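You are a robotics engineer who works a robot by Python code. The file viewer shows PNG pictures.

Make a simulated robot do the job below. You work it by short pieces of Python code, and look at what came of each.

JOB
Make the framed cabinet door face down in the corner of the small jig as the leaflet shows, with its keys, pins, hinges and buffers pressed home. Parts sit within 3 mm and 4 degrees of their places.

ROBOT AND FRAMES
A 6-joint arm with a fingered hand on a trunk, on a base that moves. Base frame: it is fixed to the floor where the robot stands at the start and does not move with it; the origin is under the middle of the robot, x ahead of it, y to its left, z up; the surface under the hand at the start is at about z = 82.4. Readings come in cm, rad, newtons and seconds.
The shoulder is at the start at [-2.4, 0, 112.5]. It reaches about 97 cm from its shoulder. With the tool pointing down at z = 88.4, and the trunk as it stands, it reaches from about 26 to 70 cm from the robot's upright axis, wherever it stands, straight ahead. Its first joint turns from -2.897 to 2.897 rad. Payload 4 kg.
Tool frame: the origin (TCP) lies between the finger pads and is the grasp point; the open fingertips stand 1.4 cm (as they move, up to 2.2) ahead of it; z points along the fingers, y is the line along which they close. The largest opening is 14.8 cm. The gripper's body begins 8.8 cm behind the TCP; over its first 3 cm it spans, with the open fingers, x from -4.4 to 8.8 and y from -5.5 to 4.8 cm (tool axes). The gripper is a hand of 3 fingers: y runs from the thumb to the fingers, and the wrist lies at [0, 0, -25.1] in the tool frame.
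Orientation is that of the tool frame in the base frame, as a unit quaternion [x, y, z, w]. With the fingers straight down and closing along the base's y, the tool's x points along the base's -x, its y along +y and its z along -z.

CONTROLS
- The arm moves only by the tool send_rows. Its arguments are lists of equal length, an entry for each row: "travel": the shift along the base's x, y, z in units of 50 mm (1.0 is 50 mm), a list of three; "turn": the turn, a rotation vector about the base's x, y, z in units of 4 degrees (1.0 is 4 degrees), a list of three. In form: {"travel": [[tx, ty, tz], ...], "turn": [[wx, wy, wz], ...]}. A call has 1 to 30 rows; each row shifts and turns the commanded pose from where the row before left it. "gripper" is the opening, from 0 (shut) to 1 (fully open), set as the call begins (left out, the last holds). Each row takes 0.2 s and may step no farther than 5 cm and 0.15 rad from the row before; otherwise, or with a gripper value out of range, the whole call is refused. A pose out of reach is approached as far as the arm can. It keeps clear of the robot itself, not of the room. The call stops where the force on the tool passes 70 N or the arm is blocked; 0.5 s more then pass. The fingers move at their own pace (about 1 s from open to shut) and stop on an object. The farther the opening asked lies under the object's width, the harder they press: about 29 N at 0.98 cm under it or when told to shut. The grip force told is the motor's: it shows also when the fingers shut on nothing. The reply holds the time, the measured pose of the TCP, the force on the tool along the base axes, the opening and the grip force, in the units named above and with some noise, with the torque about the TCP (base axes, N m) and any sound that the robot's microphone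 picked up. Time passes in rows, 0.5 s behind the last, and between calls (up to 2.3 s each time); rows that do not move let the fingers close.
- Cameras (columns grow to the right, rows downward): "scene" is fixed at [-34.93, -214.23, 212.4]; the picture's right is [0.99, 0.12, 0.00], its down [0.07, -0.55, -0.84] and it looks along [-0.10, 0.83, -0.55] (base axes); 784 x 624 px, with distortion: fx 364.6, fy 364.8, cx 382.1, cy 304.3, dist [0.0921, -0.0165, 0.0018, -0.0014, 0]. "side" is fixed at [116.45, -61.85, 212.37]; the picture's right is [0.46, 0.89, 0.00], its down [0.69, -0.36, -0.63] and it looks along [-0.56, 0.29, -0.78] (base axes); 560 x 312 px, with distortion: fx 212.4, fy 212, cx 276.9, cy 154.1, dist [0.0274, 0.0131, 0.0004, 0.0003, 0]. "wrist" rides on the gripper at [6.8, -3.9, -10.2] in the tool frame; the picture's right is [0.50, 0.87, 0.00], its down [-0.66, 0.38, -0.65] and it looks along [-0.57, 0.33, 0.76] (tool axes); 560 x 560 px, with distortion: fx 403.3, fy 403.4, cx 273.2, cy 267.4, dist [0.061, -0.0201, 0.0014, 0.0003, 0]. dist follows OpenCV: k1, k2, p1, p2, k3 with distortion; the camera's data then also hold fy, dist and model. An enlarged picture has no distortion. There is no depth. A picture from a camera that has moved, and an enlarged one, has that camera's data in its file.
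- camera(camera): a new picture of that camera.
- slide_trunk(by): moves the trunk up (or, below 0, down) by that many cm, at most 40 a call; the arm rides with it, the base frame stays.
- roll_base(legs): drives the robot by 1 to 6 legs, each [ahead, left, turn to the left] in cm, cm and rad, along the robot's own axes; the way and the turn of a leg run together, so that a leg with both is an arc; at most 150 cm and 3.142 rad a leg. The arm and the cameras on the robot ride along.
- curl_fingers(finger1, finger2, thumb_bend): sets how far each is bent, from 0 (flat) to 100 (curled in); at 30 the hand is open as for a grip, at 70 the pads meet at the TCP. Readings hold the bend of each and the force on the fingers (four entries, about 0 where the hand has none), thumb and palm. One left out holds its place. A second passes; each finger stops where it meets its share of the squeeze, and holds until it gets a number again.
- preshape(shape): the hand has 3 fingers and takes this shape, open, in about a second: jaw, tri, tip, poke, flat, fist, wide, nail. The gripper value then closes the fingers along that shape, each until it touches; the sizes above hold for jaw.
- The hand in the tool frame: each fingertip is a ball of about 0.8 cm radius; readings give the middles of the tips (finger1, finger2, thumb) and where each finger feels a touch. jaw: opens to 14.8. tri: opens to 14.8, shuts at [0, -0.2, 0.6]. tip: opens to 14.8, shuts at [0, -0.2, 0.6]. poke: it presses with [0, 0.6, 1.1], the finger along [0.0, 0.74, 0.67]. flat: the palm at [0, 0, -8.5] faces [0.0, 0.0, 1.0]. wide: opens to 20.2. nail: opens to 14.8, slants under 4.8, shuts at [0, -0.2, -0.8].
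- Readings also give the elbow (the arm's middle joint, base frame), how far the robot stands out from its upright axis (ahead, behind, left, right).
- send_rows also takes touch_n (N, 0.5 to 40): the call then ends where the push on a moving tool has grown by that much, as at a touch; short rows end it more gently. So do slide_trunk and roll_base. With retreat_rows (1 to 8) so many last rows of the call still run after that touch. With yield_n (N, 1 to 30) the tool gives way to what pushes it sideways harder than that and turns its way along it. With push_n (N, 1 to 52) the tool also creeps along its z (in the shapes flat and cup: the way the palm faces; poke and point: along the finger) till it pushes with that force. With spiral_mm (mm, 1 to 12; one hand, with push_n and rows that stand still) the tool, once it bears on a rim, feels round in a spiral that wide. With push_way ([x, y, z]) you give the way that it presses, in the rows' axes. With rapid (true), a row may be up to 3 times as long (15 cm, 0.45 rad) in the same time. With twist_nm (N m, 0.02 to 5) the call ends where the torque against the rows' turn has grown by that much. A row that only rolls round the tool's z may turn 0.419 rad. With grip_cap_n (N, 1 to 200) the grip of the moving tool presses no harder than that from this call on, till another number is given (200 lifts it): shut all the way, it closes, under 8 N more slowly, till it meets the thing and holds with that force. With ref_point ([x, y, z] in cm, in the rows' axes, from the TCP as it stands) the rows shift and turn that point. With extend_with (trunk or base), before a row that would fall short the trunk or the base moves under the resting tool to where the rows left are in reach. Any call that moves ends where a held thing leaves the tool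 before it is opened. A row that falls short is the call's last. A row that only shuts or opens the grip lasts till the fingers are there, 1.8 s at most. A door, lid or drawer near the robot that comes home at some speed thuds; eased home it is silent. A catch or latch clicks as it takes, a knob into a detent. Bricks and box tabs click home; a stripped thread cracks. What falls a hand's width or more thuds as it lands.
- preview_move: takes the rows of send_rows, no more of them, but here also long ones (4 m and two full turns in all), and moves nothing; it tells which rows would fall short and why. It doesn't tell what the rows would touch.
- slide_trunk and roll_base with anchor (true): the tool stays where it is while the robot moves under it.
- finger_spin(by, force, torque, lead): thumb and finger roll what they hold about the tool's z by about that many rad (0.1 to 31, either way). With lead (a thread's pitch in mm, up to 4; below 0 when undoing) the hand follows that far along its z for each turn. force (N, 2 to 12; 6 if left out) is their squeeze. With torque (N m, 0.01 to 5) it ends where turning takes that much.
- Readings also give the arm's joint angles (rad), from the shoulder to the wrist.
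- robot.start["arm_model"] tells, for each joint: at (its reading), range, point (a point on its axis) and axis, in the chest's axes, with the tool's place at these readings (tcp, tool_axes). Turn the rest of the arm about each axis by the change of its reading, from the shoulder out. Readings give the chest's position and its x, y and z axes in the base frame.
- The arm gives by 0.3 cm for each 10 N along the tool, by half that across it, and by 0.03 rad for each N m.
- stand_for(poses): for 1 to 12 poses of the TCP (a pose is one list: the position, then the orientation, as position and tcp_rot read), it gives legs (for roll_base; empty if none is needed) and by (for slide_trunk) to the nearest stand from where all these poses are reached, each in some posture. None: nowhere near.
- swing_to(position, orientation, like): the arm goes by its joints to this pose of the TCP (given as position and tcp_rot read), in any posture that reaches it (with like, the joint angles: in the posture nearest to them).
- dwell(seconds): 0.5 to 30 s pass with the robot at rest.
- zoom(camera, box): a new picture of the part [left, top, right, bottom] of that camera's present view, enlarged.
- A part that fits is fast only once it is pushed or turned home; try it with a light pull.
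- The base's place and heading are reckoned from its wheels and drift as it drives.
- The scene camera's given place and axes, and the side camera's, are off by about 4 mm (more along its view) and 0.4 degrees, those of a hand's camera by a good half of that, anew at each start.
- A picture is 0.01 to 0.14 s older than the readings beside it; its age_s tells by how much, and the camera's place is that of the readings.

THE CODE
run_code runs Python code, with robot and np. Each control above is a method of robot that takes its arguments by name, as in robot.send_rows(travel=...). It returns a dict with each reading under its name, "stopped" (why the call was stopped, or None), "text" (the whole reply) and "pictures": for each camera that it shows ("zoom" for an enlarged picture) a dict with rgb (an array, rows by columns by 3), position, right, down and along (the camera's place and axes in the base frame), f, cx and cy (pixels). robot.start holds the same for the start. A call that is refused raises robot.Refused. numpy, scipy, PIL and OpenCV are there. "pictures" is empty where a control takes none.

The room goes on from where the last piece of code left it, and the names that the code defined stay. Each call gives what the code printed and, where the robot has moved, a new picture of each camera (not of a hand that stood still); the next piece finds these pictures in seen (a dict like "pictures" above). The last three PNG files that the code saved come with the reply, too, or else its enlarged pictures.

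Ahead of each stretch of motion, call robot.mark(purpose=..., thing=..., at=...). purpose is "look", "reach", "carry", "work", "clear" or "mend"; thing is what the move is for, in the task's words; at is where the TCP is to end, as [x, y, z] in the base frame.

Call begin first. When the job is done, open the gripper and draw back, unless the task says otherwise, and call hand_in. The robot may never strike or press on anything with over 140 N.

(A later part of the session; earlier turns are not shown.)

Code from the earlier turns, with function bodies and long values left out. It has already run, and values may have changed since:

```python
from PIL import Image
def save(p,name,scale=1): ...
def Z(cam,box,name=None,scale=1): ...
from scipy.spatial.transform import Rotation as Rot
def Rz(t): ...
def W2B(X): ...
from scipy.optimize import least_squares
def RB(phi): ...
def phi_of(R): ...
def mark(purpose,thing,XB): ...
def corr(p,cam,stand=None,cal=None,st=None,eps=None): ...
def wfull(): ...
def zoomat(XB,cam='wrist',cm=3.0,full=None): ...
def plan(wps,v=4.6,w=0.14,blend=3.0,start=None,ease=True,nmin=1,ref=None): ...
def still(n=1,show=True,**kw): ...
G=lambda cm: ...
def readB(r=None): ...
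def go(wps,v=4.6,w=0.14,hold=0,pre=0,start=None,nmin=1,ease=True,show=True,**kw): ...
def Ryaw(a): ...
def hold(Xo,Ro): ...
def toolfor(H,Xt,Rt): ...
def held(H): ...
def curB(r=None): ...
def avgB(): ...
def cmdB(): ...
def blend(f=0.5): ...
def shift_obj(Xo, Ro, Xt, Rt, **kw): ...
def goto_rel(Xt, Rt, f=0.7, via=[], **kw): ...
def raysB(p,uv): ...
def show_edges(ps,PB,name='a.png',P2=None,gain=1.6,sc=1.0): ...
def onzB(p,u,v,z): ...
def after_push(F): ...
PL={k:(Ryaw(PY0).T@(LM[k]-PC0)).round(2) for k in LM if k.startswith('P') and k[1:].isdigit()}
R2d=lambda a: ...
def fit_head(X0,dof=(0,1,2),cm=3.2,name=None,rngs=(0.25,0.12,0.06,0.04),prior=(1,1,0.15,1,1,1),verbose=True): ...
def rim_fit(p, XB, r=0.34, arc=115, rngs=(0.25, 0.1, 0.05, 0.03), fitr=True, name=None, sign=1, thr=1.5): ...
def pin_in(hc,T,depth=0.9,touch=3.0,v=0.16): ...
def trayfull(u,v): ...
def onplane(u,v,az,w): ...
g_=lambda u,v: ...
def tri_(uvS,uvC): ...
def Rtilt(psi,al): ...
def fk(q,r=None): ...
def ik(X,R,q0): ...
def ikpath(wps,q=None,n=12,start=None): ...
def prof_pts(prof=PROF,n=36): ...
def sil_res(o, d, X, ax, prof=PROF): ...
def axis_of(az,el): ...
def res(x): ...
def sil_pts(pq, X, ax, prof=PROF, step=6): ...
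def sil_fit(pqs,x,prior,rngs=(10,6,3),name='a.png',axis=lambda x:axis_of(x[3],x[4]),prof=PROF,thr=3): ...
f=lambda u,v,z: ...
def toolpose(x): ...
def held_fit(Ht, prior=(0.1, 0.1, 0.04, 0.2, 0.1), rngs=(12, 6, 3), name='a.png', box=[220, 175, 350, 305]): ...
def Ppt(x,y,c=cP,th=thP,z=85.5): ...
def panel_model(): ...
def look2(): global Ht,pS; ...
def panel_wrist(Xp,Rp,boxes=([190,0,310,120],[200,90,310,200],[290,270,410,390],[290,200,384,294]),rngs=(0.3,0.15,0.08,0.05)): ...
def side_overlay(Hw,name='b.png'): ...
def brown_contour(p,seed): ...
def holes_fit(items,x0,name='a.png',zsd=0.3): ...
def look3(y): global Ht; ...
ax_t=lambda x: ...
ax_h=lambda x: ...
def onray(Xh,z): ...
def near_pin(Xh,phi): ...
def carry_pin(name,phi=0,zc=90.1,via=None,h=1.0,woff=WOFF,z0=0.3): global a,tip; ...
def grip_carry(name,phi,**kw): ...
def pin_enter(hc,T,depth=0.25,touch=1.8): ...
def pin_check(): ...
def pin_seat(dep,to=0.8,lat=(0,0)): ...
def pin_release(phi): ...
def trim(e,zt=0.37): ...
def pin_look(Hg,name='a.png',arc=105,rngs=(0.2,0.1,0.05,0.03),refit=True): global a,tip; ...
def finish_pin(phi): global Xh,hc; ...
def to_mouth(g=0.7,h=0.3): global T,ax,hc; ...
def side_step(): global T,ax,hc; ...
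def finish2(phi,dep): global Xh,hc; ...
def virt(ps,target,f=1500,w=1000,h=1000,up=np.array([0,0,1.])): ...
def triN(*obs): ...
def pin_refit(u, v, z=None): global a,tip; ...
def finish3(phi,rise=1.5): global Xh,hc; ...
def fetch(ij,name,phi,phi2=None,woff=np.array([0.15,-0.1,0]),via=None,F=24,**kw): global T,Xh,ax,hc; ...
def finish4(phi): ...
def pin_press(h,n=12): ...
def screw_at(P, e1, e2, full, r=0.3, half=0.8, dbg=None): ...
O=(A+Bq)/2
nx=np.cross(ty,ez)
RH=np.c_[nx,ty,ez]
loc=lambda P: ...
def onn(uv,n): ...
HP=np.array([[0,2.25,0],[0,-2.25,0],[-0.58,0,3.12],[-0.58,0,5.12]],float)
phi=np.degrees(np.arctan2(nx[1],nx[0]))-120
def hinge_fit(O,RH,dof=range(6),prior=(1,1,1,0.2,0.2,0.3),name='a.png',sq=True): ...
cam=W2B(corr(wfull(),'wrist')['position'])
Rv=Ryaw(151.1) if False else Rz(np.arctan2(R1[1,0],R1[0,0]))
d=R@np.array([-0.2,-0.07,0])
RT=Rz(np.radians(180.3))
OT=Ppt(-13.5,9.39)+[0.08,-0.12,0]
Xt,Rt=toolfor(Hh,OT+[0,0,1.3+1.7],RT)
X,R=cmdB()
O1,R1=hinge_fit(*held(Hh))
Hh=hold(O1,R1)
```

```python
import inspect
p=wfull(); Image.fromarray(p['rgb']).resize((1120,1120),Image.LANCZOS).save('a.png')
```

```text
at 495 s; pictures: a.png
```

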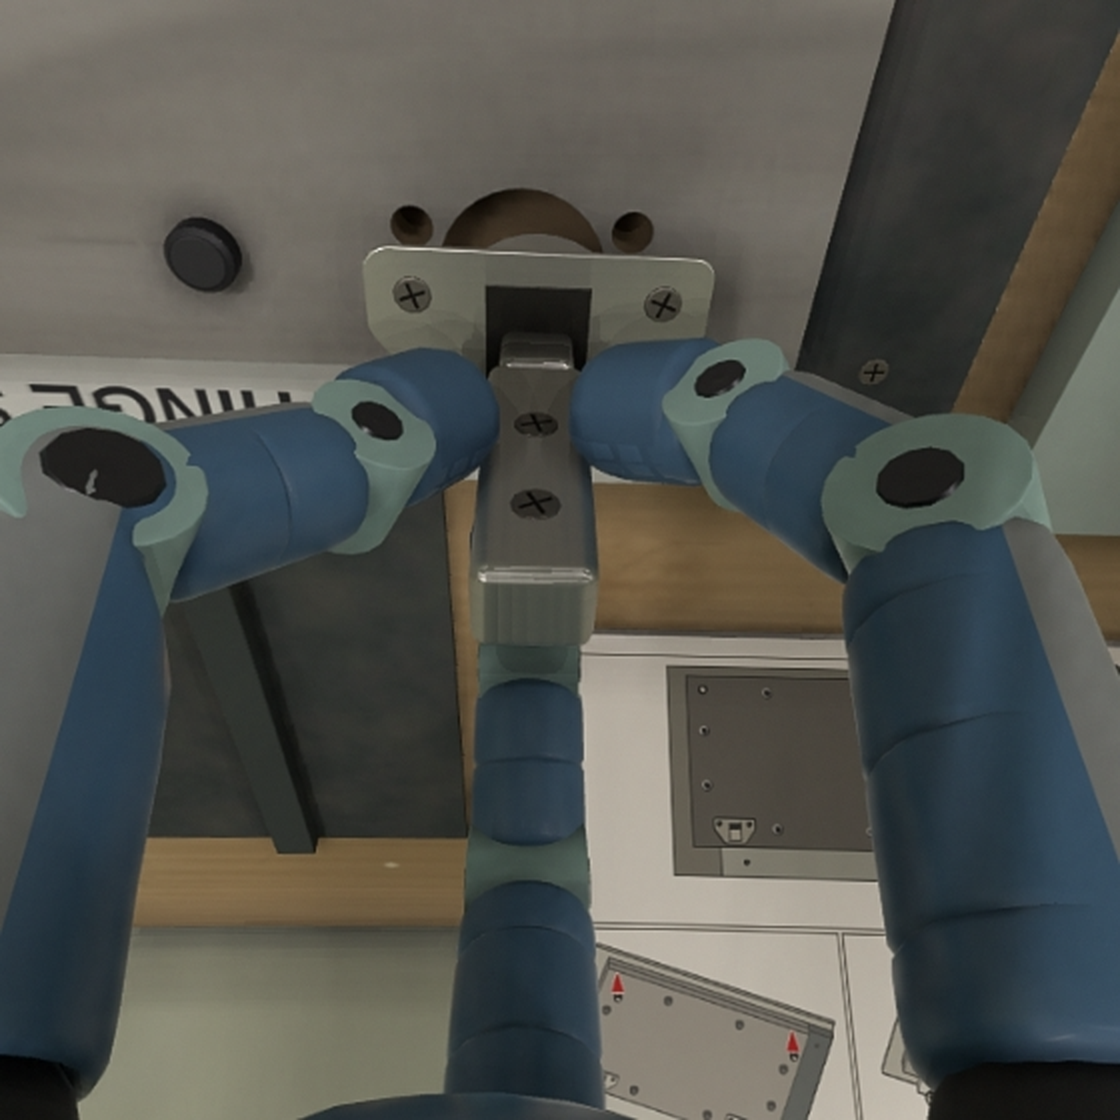

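```python
y=holes_fit([('P12',(206,112),0.42),('P13',(316,116),0.42)],np.r_[34.73,-34.2,-89.7,85.46],name='a.png',zsd=0.15)
for k in ('P12','P13'): print(k,y[:2]+R2d(y[2])@PL[k][:2])
Oa,Ra=hinge_fit(O1,R1,name='b.png')
res=[]
for k in ('P12','P13'):
    XB=np.r_[y[:2]+R2d(y[2])@PL[k][:2],85.46]; p=zoomat(XB,cm=3); res.append(rim_fit(p,XB,r=0.42,name='c.png'))
print(res, np.linalg.norm(res[0][0]-res[1][0]))
print(curB()[0],readB()[0],cmdB()[0])
```

```text
panel [ 34.771 -34.217 -90.137  85.507] med 0.35
P12 [ 44.19822937 -22.99962132]
P13 [ 44.18904938 -18.48958631]
0 (array([0., 0., 0.]), 0.89); 1 (array([ 0., -0.,  0.]), 0.91); 2 (array([ 0., -0., -0.]), 0.85); 3 (array([-0.,  0.,  0.]), 0.84); 
hinge [ 44.312 -20.394  88.425] az 179.29 up [-0.013  0.004  1.   ] res [0.0005 0.0005 0.0025 0.0015]
rim [ 44.217 -23.008   0.427] n 47 inl 47
rim [ 44.203 -18.487   0.425] n 47 inl 47
[(array([ 44.21722757, -23.00761387,  85.46      ]), np.float64(0.4271068508406858)), (array([ 44.20273797, -18.48663822,  85.46      ]), np.float64(0.4251172096677855))] 4.520998877419731
[ 45.30819158 -20.49195485  92.2700772 ] [ 45.43798168 -20.49491062  92.29      ] [ 45.28896939 -20.59659875  92.30204444]
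at 495 s; pictures: a.png, b.png, c.png
```

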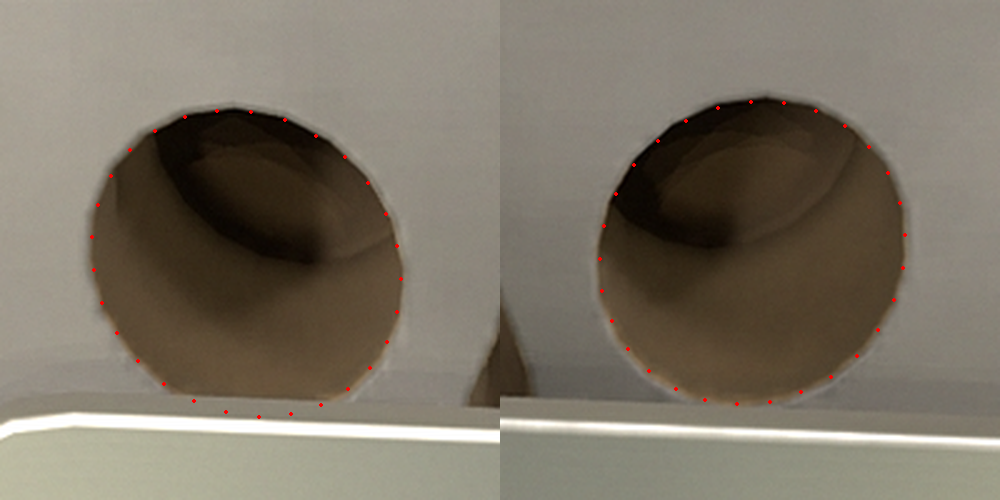

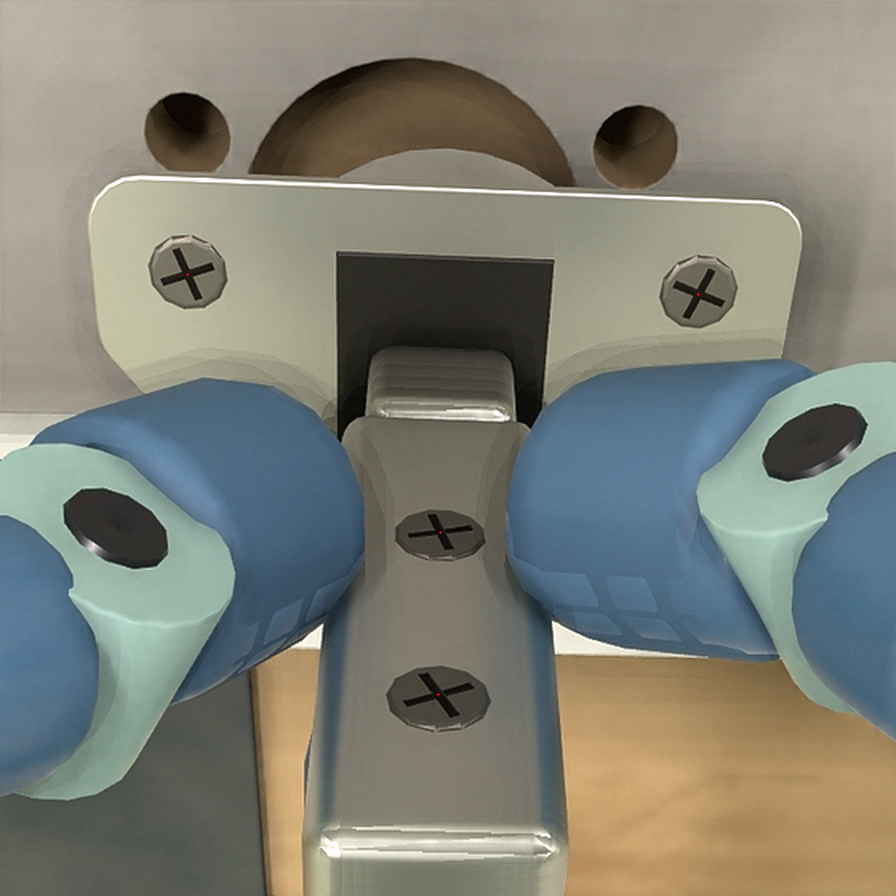

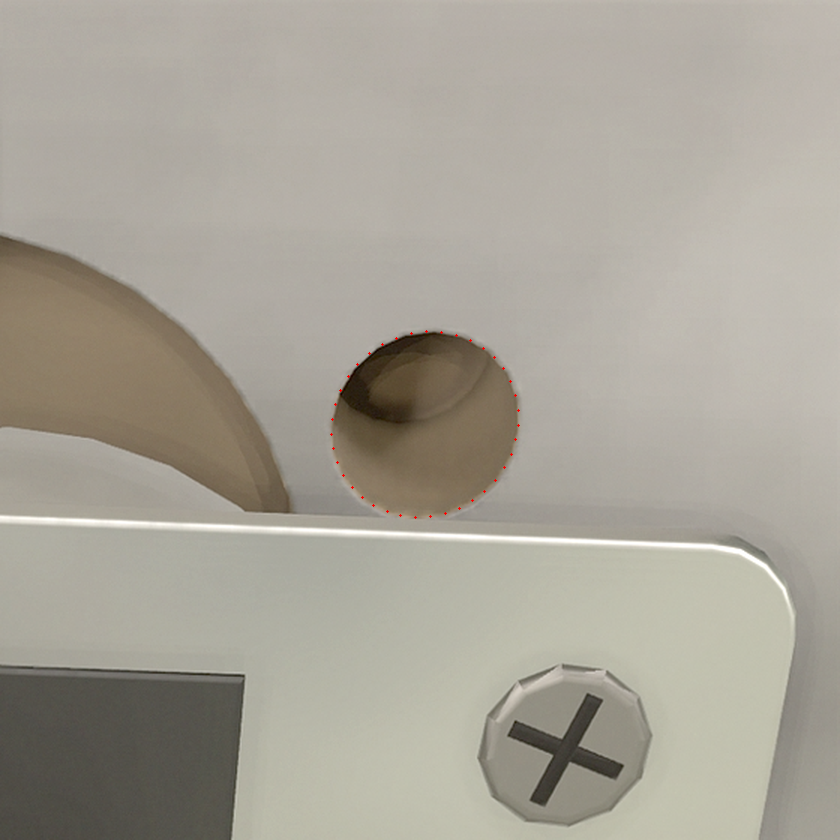

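```python
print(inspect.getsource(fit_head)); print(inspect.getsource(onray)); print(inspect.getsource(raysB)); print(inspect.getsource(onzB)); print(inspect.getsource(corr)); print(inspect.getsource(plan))
full=wfull(); q=corr(full,'wrist')
print(onzB(q,np.array([[101.5,127.]]),86.15), onzB(q,np.array([[437,186.]]),84.6))
p=Z('wrist',[54,80,148,174],'a.png'); p=Z('wrist',[390,140,484,234],'b.png')
```

```text
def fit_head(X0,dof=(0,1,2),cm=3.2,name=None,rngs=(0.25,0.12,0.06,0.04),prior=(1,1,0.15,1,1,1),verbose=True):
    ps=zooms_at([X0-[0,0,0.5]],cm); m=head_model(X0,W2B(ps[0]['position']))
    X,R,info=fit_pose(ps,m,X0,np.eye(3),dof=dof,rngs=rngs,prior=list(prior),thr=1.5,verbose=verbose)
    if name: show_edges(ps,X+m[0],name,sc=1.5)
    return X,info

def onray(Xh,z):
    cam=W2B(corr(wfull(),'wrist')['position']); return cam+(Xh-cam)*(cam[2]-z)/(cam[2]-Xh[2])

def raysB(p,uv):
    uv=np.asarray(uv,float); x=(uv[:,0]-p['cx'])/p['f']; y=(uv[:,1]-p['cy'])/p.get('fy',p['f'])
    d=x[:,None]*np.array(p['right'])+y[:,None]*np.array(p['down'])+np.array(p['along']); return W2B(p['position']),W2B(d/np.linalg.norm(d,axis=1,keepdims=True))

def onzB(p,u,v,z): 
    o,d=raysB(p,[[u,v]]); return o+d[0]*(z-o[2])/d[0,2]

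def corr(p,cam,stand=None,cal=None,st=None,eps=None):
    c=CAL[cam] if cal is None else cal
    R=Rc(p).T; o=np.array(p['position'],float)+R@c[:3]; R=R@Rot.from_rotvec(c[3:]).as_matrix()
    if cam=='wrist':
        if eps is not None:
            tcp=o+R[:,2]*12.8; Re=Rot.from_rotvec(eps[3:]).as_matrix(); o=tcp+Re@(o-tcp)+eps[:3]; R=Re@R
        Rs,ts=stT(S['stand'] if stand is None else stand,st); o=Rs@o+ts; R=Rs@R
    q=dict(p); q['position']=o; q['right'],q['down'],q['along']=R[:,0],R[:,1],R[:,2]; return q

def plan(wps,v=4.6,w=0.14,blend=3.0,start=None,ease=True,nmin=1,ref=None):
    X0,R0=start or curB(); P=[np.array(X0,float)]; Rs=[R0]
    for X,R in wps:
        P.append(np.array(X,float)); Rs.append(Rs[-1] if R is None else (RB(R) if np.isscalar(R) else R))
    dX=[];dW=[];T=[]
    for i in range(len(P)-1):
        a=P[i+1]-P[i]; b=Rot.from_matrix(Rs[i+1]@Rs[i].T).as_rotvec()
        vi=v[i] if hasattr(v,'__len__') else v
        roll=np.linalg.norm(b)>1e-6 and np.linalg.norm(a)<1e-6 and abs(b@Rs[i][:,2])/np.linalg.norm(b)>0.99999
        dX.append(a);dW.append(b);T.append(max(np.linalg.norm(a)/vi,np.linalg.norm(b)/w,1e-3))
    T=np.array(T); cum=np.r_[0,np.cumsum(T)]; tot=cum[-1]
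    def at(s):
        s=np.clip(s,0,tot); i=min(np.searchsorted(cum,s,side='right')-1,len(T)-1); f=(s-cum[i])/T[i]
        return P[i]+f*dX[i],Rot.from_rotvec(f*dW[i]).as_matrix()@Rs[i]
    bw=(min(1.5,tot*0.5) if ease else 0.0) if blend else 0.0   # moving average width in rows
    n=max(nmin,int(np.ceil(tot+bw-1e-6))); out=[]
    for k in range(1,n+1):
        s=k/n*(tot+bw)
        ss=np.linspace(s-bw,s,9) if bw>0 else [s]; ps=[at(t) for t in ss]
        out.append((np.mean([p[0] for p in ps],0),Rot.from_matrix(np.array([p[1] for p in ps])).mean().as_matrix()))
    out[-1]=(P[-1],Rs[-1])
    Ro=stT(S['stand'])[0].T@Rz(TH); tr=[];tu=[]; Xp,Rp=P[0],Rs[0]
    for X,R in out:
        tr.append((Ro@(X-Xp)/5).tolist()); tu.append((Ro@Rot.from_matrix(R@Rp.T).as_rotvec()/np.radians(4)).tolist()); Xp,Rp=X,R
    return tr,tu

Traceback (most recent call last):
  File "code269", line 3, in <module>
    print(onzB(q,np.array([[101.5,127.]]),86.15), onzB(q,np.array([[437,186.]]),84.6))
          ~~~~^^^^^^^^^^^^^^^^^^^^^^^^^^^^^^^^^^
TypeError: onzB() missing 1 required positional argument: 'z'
at 495 s; pictures: none, as the robot has not moved
```

```python
full=wfull(); q=corr(full,'wrist')
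Ha=onzB(q,101.5,126,86.18); Sa=onzB(q,437,186,84.63); print(Ha,Sa)
Ha,info=fit_head(Ha,dof=(0,1),name='a.png'); print(Ha)
s=screw_at(Sa,np.array([1.,0,0]),np.array([0,1.,0]),full); print(s[2],s[3]); Sa=s[2]
print([ (k,(y[:2]+R2d(y[2])@PL[k][:2]).round(2)) for k in ('P5',)])
save(s[0],'b.png')
```

```text
[ 44.5276618  -27.13823245  86.18      ] [ 47.70771559 -12.10559971  84.63      ]
fit n 33 inl 32 med 0.002 X [ 44.838 -27.229  86.18 ] yaw 0.00 normal [0. 0. 1.]
[ 44.83769323 -27.2286406   86.18      ]
[ 47.76867947 -12.18120434  84.63      ] 0.90320927
[('P5', array([ 44.84, -27.25]))]
at 495 s; pictures: a.png, b.png
```

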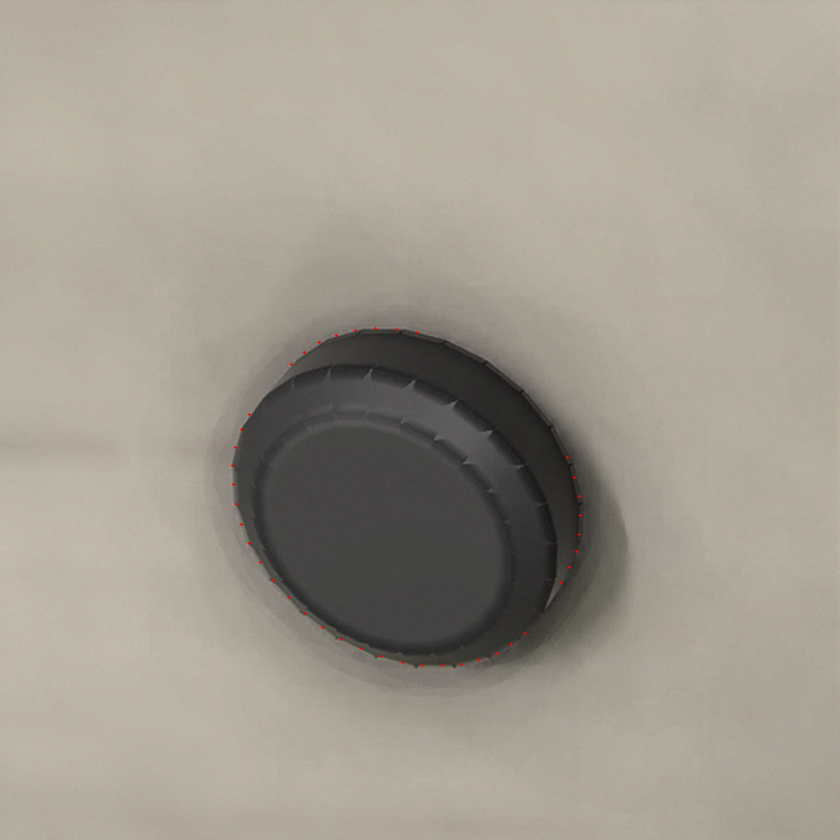

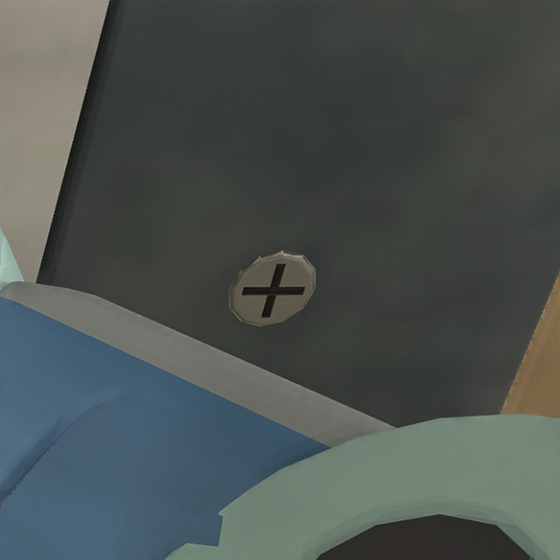

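```python
OT=np.array([44.19,-20.747,85.53]); RT=Rz(np.radians(180.18)); Hh=hold(Oa,Ra)
Xt,Rt_=toolfor(Hh,OT+[0,0,0.2],RT); mark('carry','hinge',Xt)
r=shift_obj(Oa,Ra,OT+[0,0,1.6],RT,v=0.6,hold=1)
def hinge_look(Ha,Sa,OT,azT):
    On,Rn=held(Hh); On,Rn=hinge_fit(On,Rn,name='a.png'); full=wfull(); cam=W2B(corr(full,'wrist')['position'])
    Hb,_=fit_head(Ha,dof=(0,1),verbose=False); s=screw_at(Sa,np.array([1.,0,0]),np.array([0,1.,0]),full)
    if s is None: print('no screw'); d=Hb-Ha; da=0
    else:
        Sb=s[2]
        def f(y):
            out=[]
            for A,Bq in ((Ha,Hb),(Sa,Sb)):
                P=OT+y[:3]+Rz(y[3])@(A-OT); u=(Bq-cam)/np.linalg.norm(Bq-cam); out.append(np.cross(P-cam,u)/0.01)
            return np.r_[np.concatenate(out),y[3]/0.004,y[2]/0.15]
        y=least_squares(f,np.zeros(4)).x; d=y[:3]; da=np.degrees(y[3])
    print('ref shift',d.round(3),'%.2f'%da,' hinge - target',(On-OT-d).round(3),'daz %.2f'%((np.degrees(np.arctan2(Rn[1,0],Rn[0,0]))-azT-da+180)%360-180))
    return On,Rn,OT+d,Rz(np.radians(azT+da))
Ob,Rb,OTb,RTb=hinge_look(Ha,Sa,OT,180.18)
```

```text
t 496.2 stop None | B [ 45.14 -21.07  90.97] phi 62.73 zax [ 0.004  0.005 -1.   ]  err [-0.08 -0.12 -0.02] [-0.3 -2.4  2.6] F [ 0.3  0.1 -0.7] T [-0.01  0.01 -0.03] w 1.56 gf 14.1
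   tips [[1.44, 0.85, 0.61], [-1.28, 0.76, 0.61], [0.0, -1.51, 0.41]] ff [13.3, 12.5, 0.0, 0.0, 11.2, 0.1] bend [66.0, 67.0, 66.0] q [-0.164, 0.588, 0.0, 1.651, -0.024, 0.764, -0.911]
   >> touch: [[0.86, 0.48, 0.66], [-0.85, 0.48, 0.64], [0.08, -0.94, 0.49]]
0 (array([ 0.03, -0.01,  0.  ]), 0.89); 1 (array([-0.04, -0.01, -0.  ]), 0.89); 2 (array([ 0.  , -0.  , -0.01]), 0.85); 3 (array([ 0., -0., -0.]), 0.84); 
hinge [ 44.093 -20.988  87.143] az -178.89 up [-0.002  0.     1.   ] res [0.0005 0.0005 0.0025 0.0015]
no screw
ref shift [-0.038 -0.01   0.   ] 0.00  hinge - target [-0.059 -0.232  1.613] daz 0.93
at 496 s; pictures: scene, wrist, side, a.png
```

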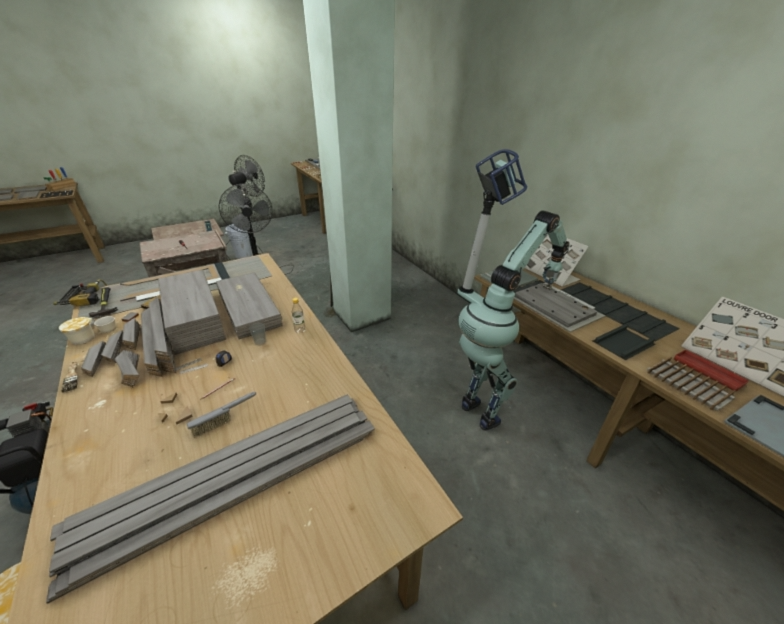

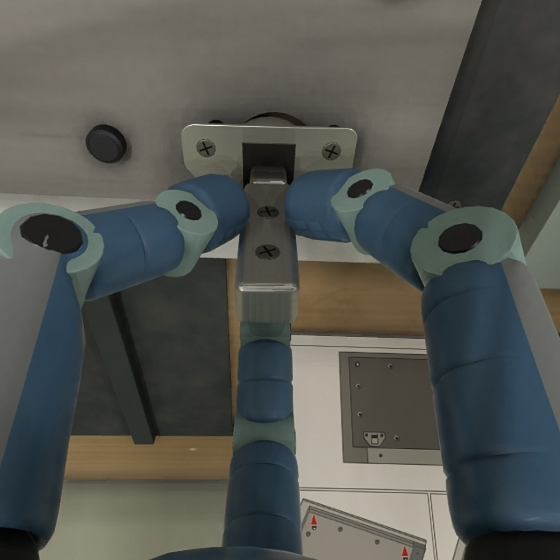

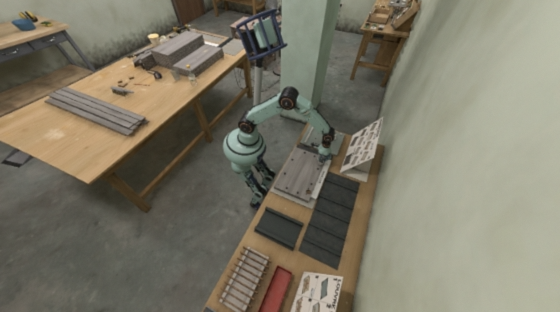

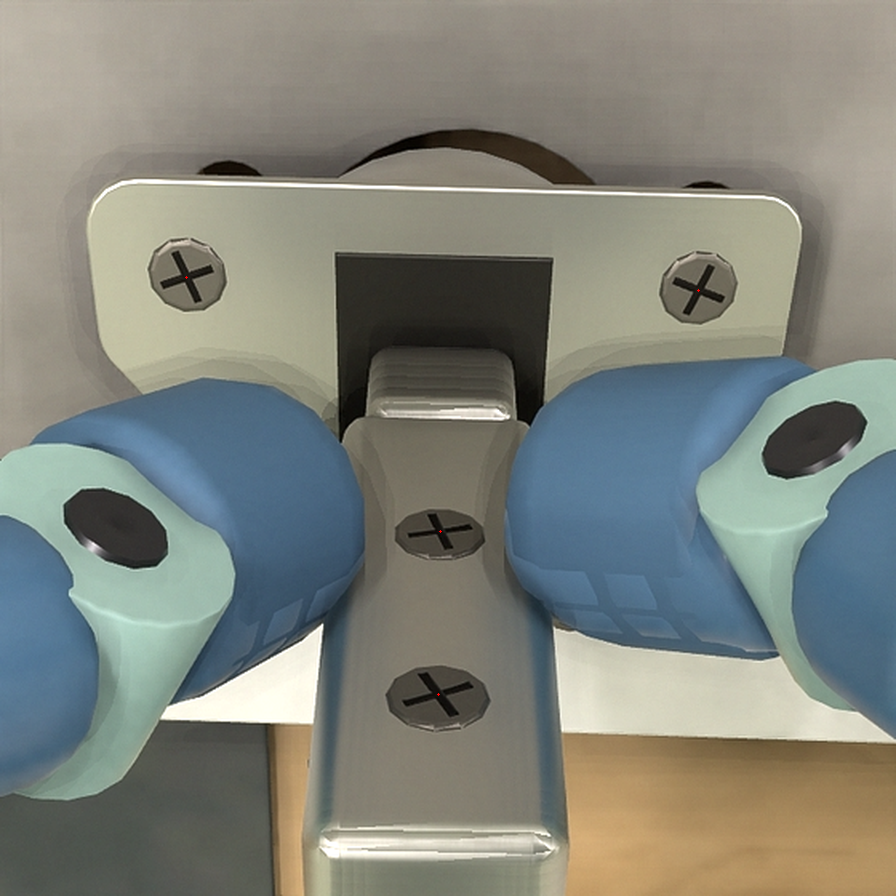

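```python
Hh=hold(Ob,Rb)
Xo=Ob+np.array([0.04,0.13,-0.12]); r=shift_obj(Ob,Rb,Xo,Rz(np.radians(-0.75))@Rb,v=0.4,hold=1)
Ob,Rb,OTb,RTb=hinge_look(Ha,Sa,OT,180.18)
```

```text
t 496.7 stop None | B [ 45.21 -20.98  90.8 ] phi 61.78 zax [ 0.007  0.006 -1.   ]  err [-0.05 -0.14 -0.07] [ 0.2 -4.9 -0.9] F [ 0.3 -0.1 -0.2] T [ 0.03 -0.03  0.01] w 1.56 gf 14.0
   tips [[1.44, 0.85, 0.61], [-1.28, 0.76, 0.61], [0.0, -1.51, 0.41]] ff [13.2, 12.5, 0.0, 0.1, 11.1, 0.0] bend [66.0, 67.0, 66.0] q [-0.166, 0.592, 0.0, 1.648, -0.026, 0.763, -0.892]
   >> touch: [[0.93, 0.5, 0.63], [-0.73, 0.51, 0.56], [0.04, -0.93, 0.5]]
0 (array([0., 0., 0.]), 0.89); 1 (array([0., 0., 0.]), 0.91); 2 (array([ 0.  ,  0.  , -0.01]), 0.85); 3 (array([-0., -0.,  0.]), 0.84); 
hinge [ 44.179 -20.873  86.966] az -179.82 up [-0.005 -0.001  1.   ] res [0.0005 0.0005 0.003  0.002 ]
ref shift [ 0.004 -0.011 -0.067] -0.03  hinge - target [-0.015 -0.115  1.503] daz 0.03
at 497 s; pictures: scene, wrist, side, a.png
```

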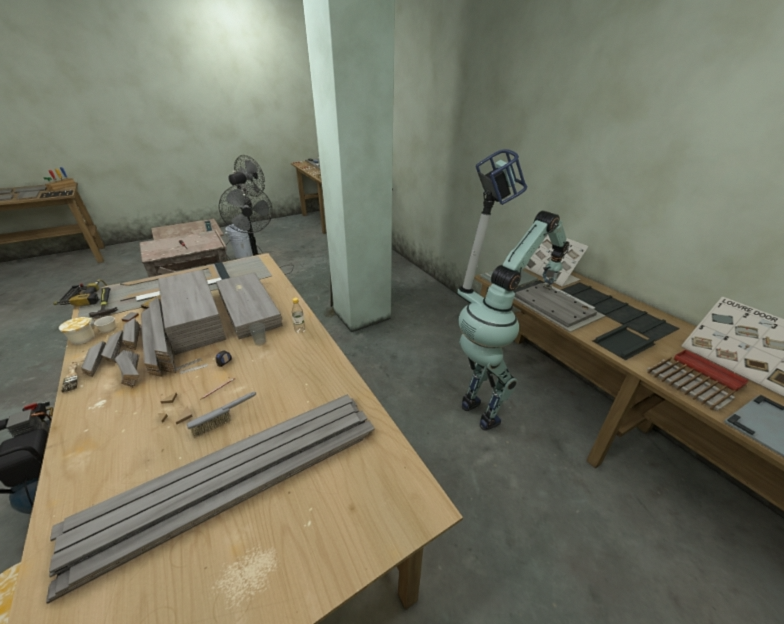

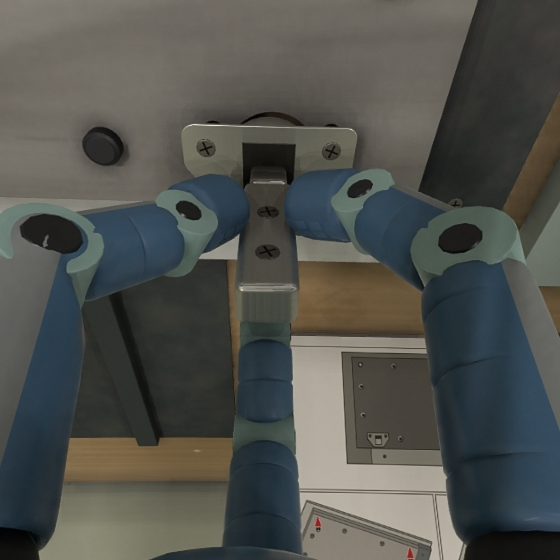

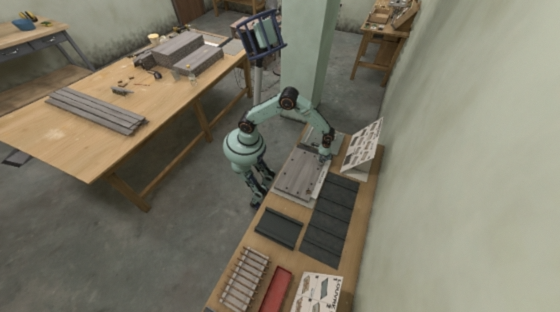

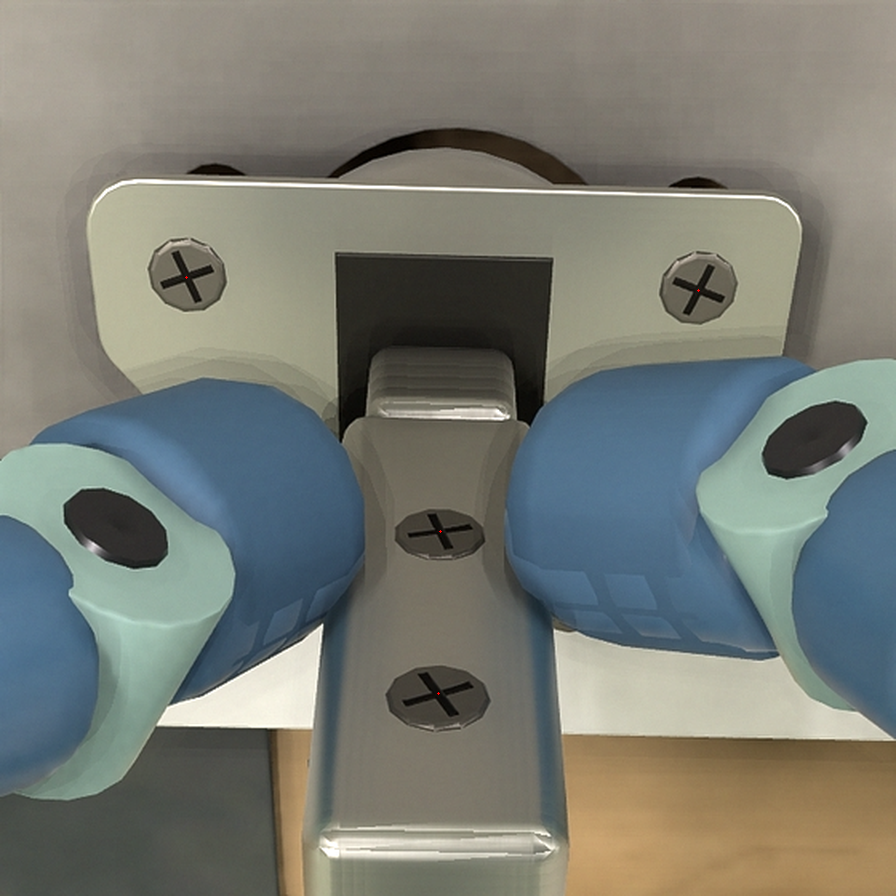

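```python
Hh=hold(Ob,Rb); X,R=cmdB()
r=go([(X+[0.0,0.09,-0.12],R),(X+[0.0,0.09,-1.35],R)],v=[0.08,0.2],ease=False,touch_n=4)
Ob,Rb,OTb,RTb=hinge_look(Ha,Sa,OT,180.18)
```

```text
t 498.8 stop None | B [ 45.17 -20.94  89.4 ] phi 61.80 zax [ 0.007  0.003 -1.   ]  err [-0.09 -0.2  -0.12] [-1.9 -4.9 -0.6] F [-0.2 -0.3  3.1] T [-0.01  0.02 -0.02] w 1.56 gf 14.4
   tips [[1.44, 0.85, 0.61], [-1.28, 0.76, 0.61], [0.04, -1.31, 0.48]] ff [13.9, 13.0, 0.1, 0.1, 11.7, 0.0] bend [66.0, 67.0, 66.0] q [-0.166, 0.616, 0.0, 1.651, -0.026, 0.737, -0.89]
   >> touch: [[0.92, 0.47, 0.6], [-0.76, 0.57, 0.64], [0.08, -0.93, 0.49]]
0 (array([ 0.,  0., -0.]), 0.88); 1 (array([ 0.,  0., -0.]), 0.9); 2 (array([-0.,  0., -0.]), 0.84); 3 (array([-0.  ,  0.  ,  0.01]), 0.83); 
hinge [ 44.135 -20.838  85.568] az -179.81 up [-0.004  0.001  1.   ] res [0.0005 0.0005 0.0025 0.0015]
no screw
ref shift [-0.097 -0.001  0.   ] 0.00  hinge - target [ 0.042 -0.09   0.038] daz 0.01
at 499 s; pictures: scene, wrist, side, a.png
```

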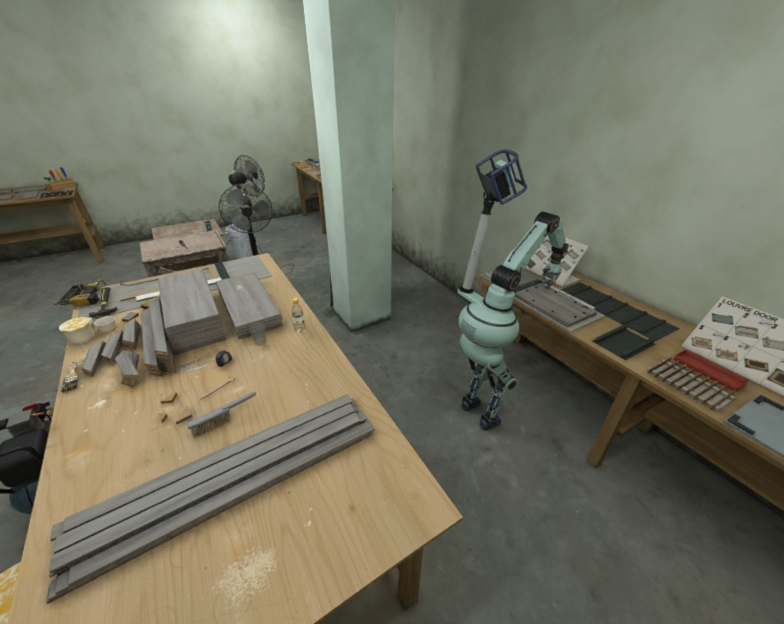

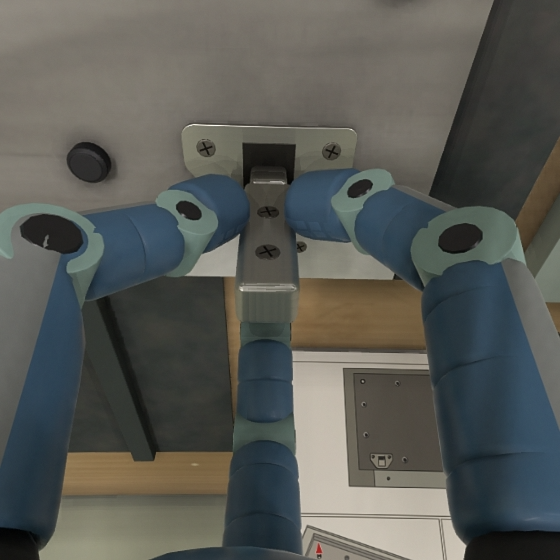

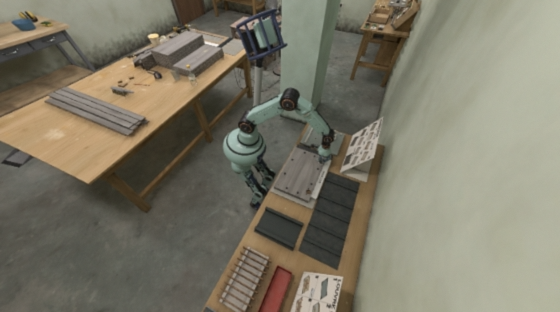

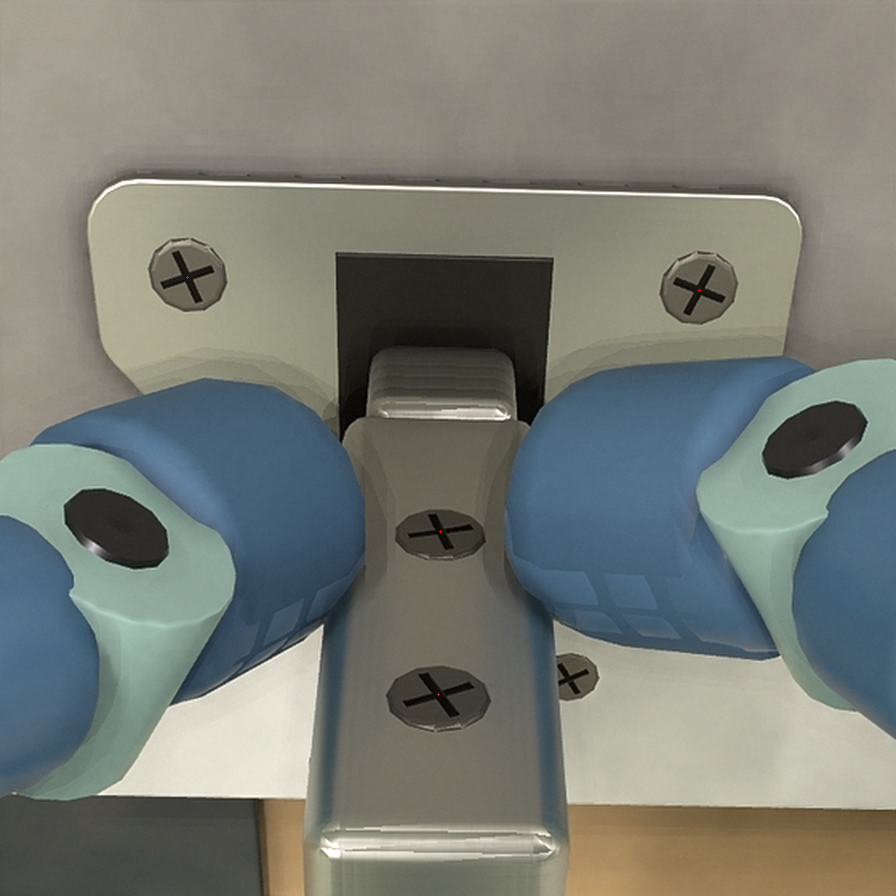

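```python
X,R=cmdB(); mark('work','hinge',X-[0,0,0.2])
r=still(12,push_n=25,push_way=[0,0,-1]); print(r['text'])
Ob,Rb,OTb,RTb=hinge_look(Ha,Sa,OT,180.18)
```

```text
t 501.4 stop None | B [ 45.36 -20.71  89.26] phi 61.86 zax [ 0.009  0.006 -1.   ]  F [ 1.5  1.1 23.6] T [0.04 0.04 0.05] w 1.73 gf 13.9
   tips [[1.43, 0.82, 0.6], [-1.25, 0.77, 0.51], [0.04, -1.31, 0.48]] ff [17.6, 17.0, 0.0, 0.1, 16.0, 0.0] bend [66.0, 67.0, 66.0] q [-0.166, 0.623, 0.0, 1.646, -0.026, 0.735, -0.892]
   >> mean force: [0.43, 0.05, 21.35]
   >> touch: [[0.89, 0.6, 0.43], [-0.82, 0.48, 0.42], [0.09, -0.88, 0.54]]
   >> heard: snap
time_s: 501.4
position: [48.18, 10.44, 89.29]
tcp_rot: [-0.078, 0.997, 0.005, 0.002]
force: [0.5, 1.8, 23.6]
mean force: [0.43, 0.05, 21.35]
ft_torque: [0.01, 0.06, 0.05]
grip_width: 1.73
gripper_force: 13.9
shape: tip
bend: [66.0, 67.0, 66.0]
finger forces: [17.6, 17.0, 0.0, 0.1, 16.0, 0.0]
fingertips: [[1.43, 0.82, 0.6], [-1.25, 0.77, 0.51], [0.04, -1.31, 0.48]]
touch: [[0.89, 0.6, 0.43], [-0.82, 0.48, 0.42], [0.09, -0.88, 0.54]]
joint angles: [-0.166, 0.623, 0.0, 1.646, -0.026, 0.735, -0.892]
elbow: [30.7, -9.36, 137.3]
joints allow a turn about the tool's z of: [3.84, -2.094]
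trunk travel left (down, up): [-27.5, 4.2]
robot x, y, heading: [12.72, -27.88, 0.653]
stands out: [57.2, 27.9, 34.9, 26.0]
chest position: [8.36, -31.17, 112.97]
chest axes: [[0.788, 0.6016, -0.1309], [-0.6068, 0.7949, 0.0002], [0.1042, 0.0793, 0.9914]]
heard: snap
0 (array([ 0.08, -0.02,  0.  ]), 0.88); 1 (array([0.08, 0.06, 0.  ]), 0.88); 2 (array([-0.  ,  0.02,  0.2 ]), 0.84); 3 (array([-0.  ,  0.02,  0.23]), 0.83); 
hinge [ 44.293 -20.588  85.67 ] az -179.76 up [-0.002 -0.     1.   ] res [0.0005 0.0005 0.0035 0.0025]
no screw
ref shift [0.076 0.191 0.   ] 0.00  hinge - target [ 0.027 -0.033  0.14 ] daz 0.06
at 501 s; pictures: scene, wrist, side, a.png
```

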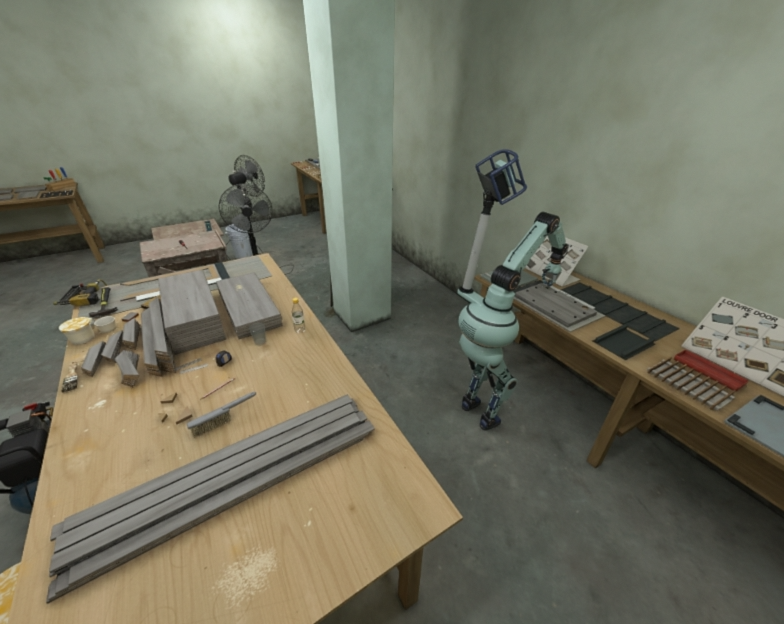

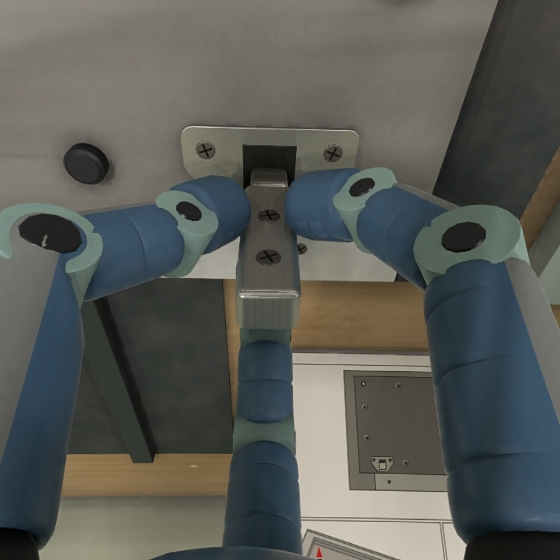

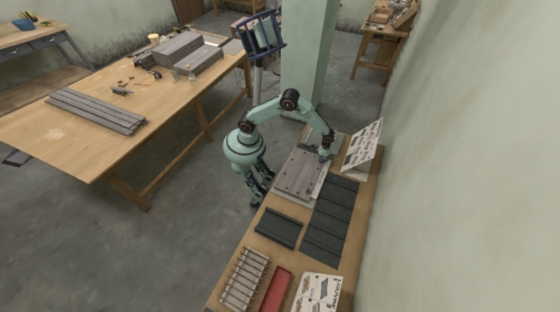

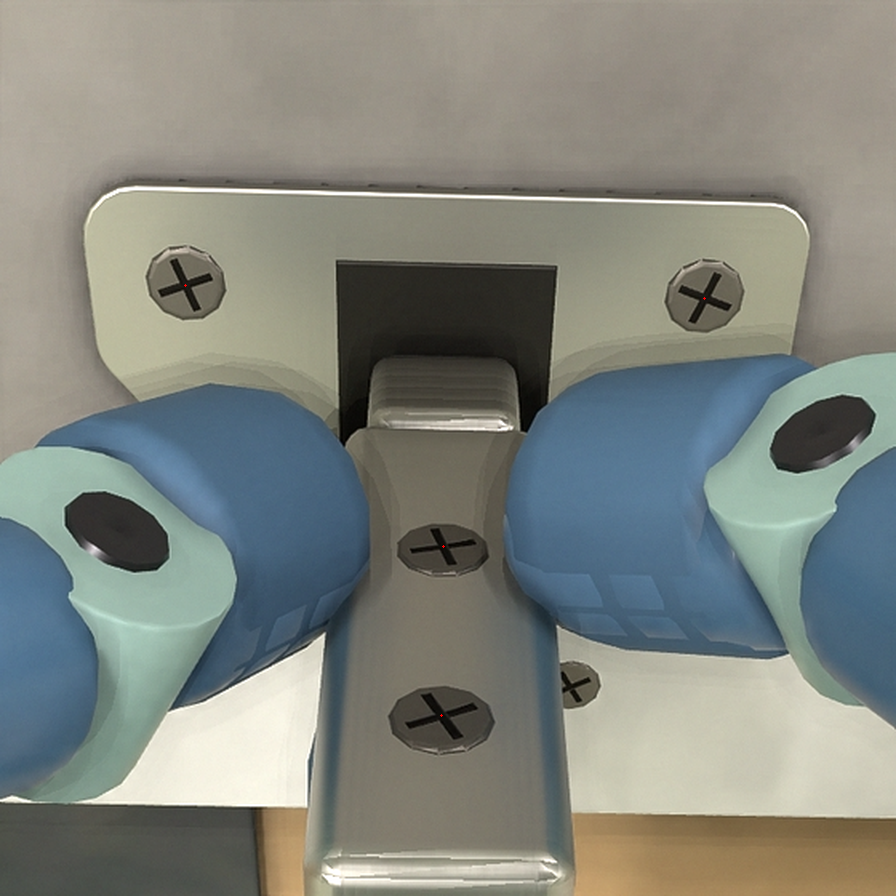

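```python
HG1=(Ob.copy(),Rb.copy())
after_push(24); X,R=cmdB(); Xm,Rm=avgB()
O2=np.array([47.09,10.53,84.85]); R2=Rz(np.radians(7.7)); n2=R2[:,0]; ph2=7.7-120
Xg=O2-1.07*n2+[0,0,3.95]-RB(ph2)@np.array([-0.02,0.08,0]); print(Xg)
mark('clear','hinge',Xm+[0,0,5.5])
r=go([(Xm+[0,0,0.1],Rm)],nmin=2,hold=1,gripper=G(4.2),grip_cap_n=14)
Oc,Rc1=hinge_fit(Ob,Rb,name='a.png')
```

```text
[46.07850866 10.45306244 88.8       ]
t 502.5 stop None | B [ 45.05 -20.79  89.48] phi 61.82 zax [ 0.002  0.005 -1.   ]  err [-0.22  0.05  0.1 ] [-1.1  7.3 -0.6] F [ 0.1  0.1 -1.3] T [ 0.03  0.   -0.01] w 4.3 gf 0.0
   tips [[2.52, 1.41, 0.57], [-2.47, 1.43, 0.61], [-0.06, -2.79, 0.44]] ff [0.1, 0.0, 0.1, 0.0, 0.0, 0.0] bend [59.0, 58.0, 58.0] q [-0.168, 0.618, 0.0, 1.649, -0.028, 0.742, -0.888]
0 (array([-0.16, -0.12, -0.  ]), 0.87); 1 (array([-0.16, -0.08, -0.  ]), 0.89); 2 (array([ 0.  , -0.1 , -0.22]), 0.85); 3 (array([ 0.  , -0.1 , -0.14]), 0.82); 
hinge [ 44.068 -20.69   85.796] az -179.72 up [-0.001 -0.001  1.   ] res [0.0005 0.0005 0.003  0.002 ]
at 502 s; pictures: scene, wrist, side, a.png
```

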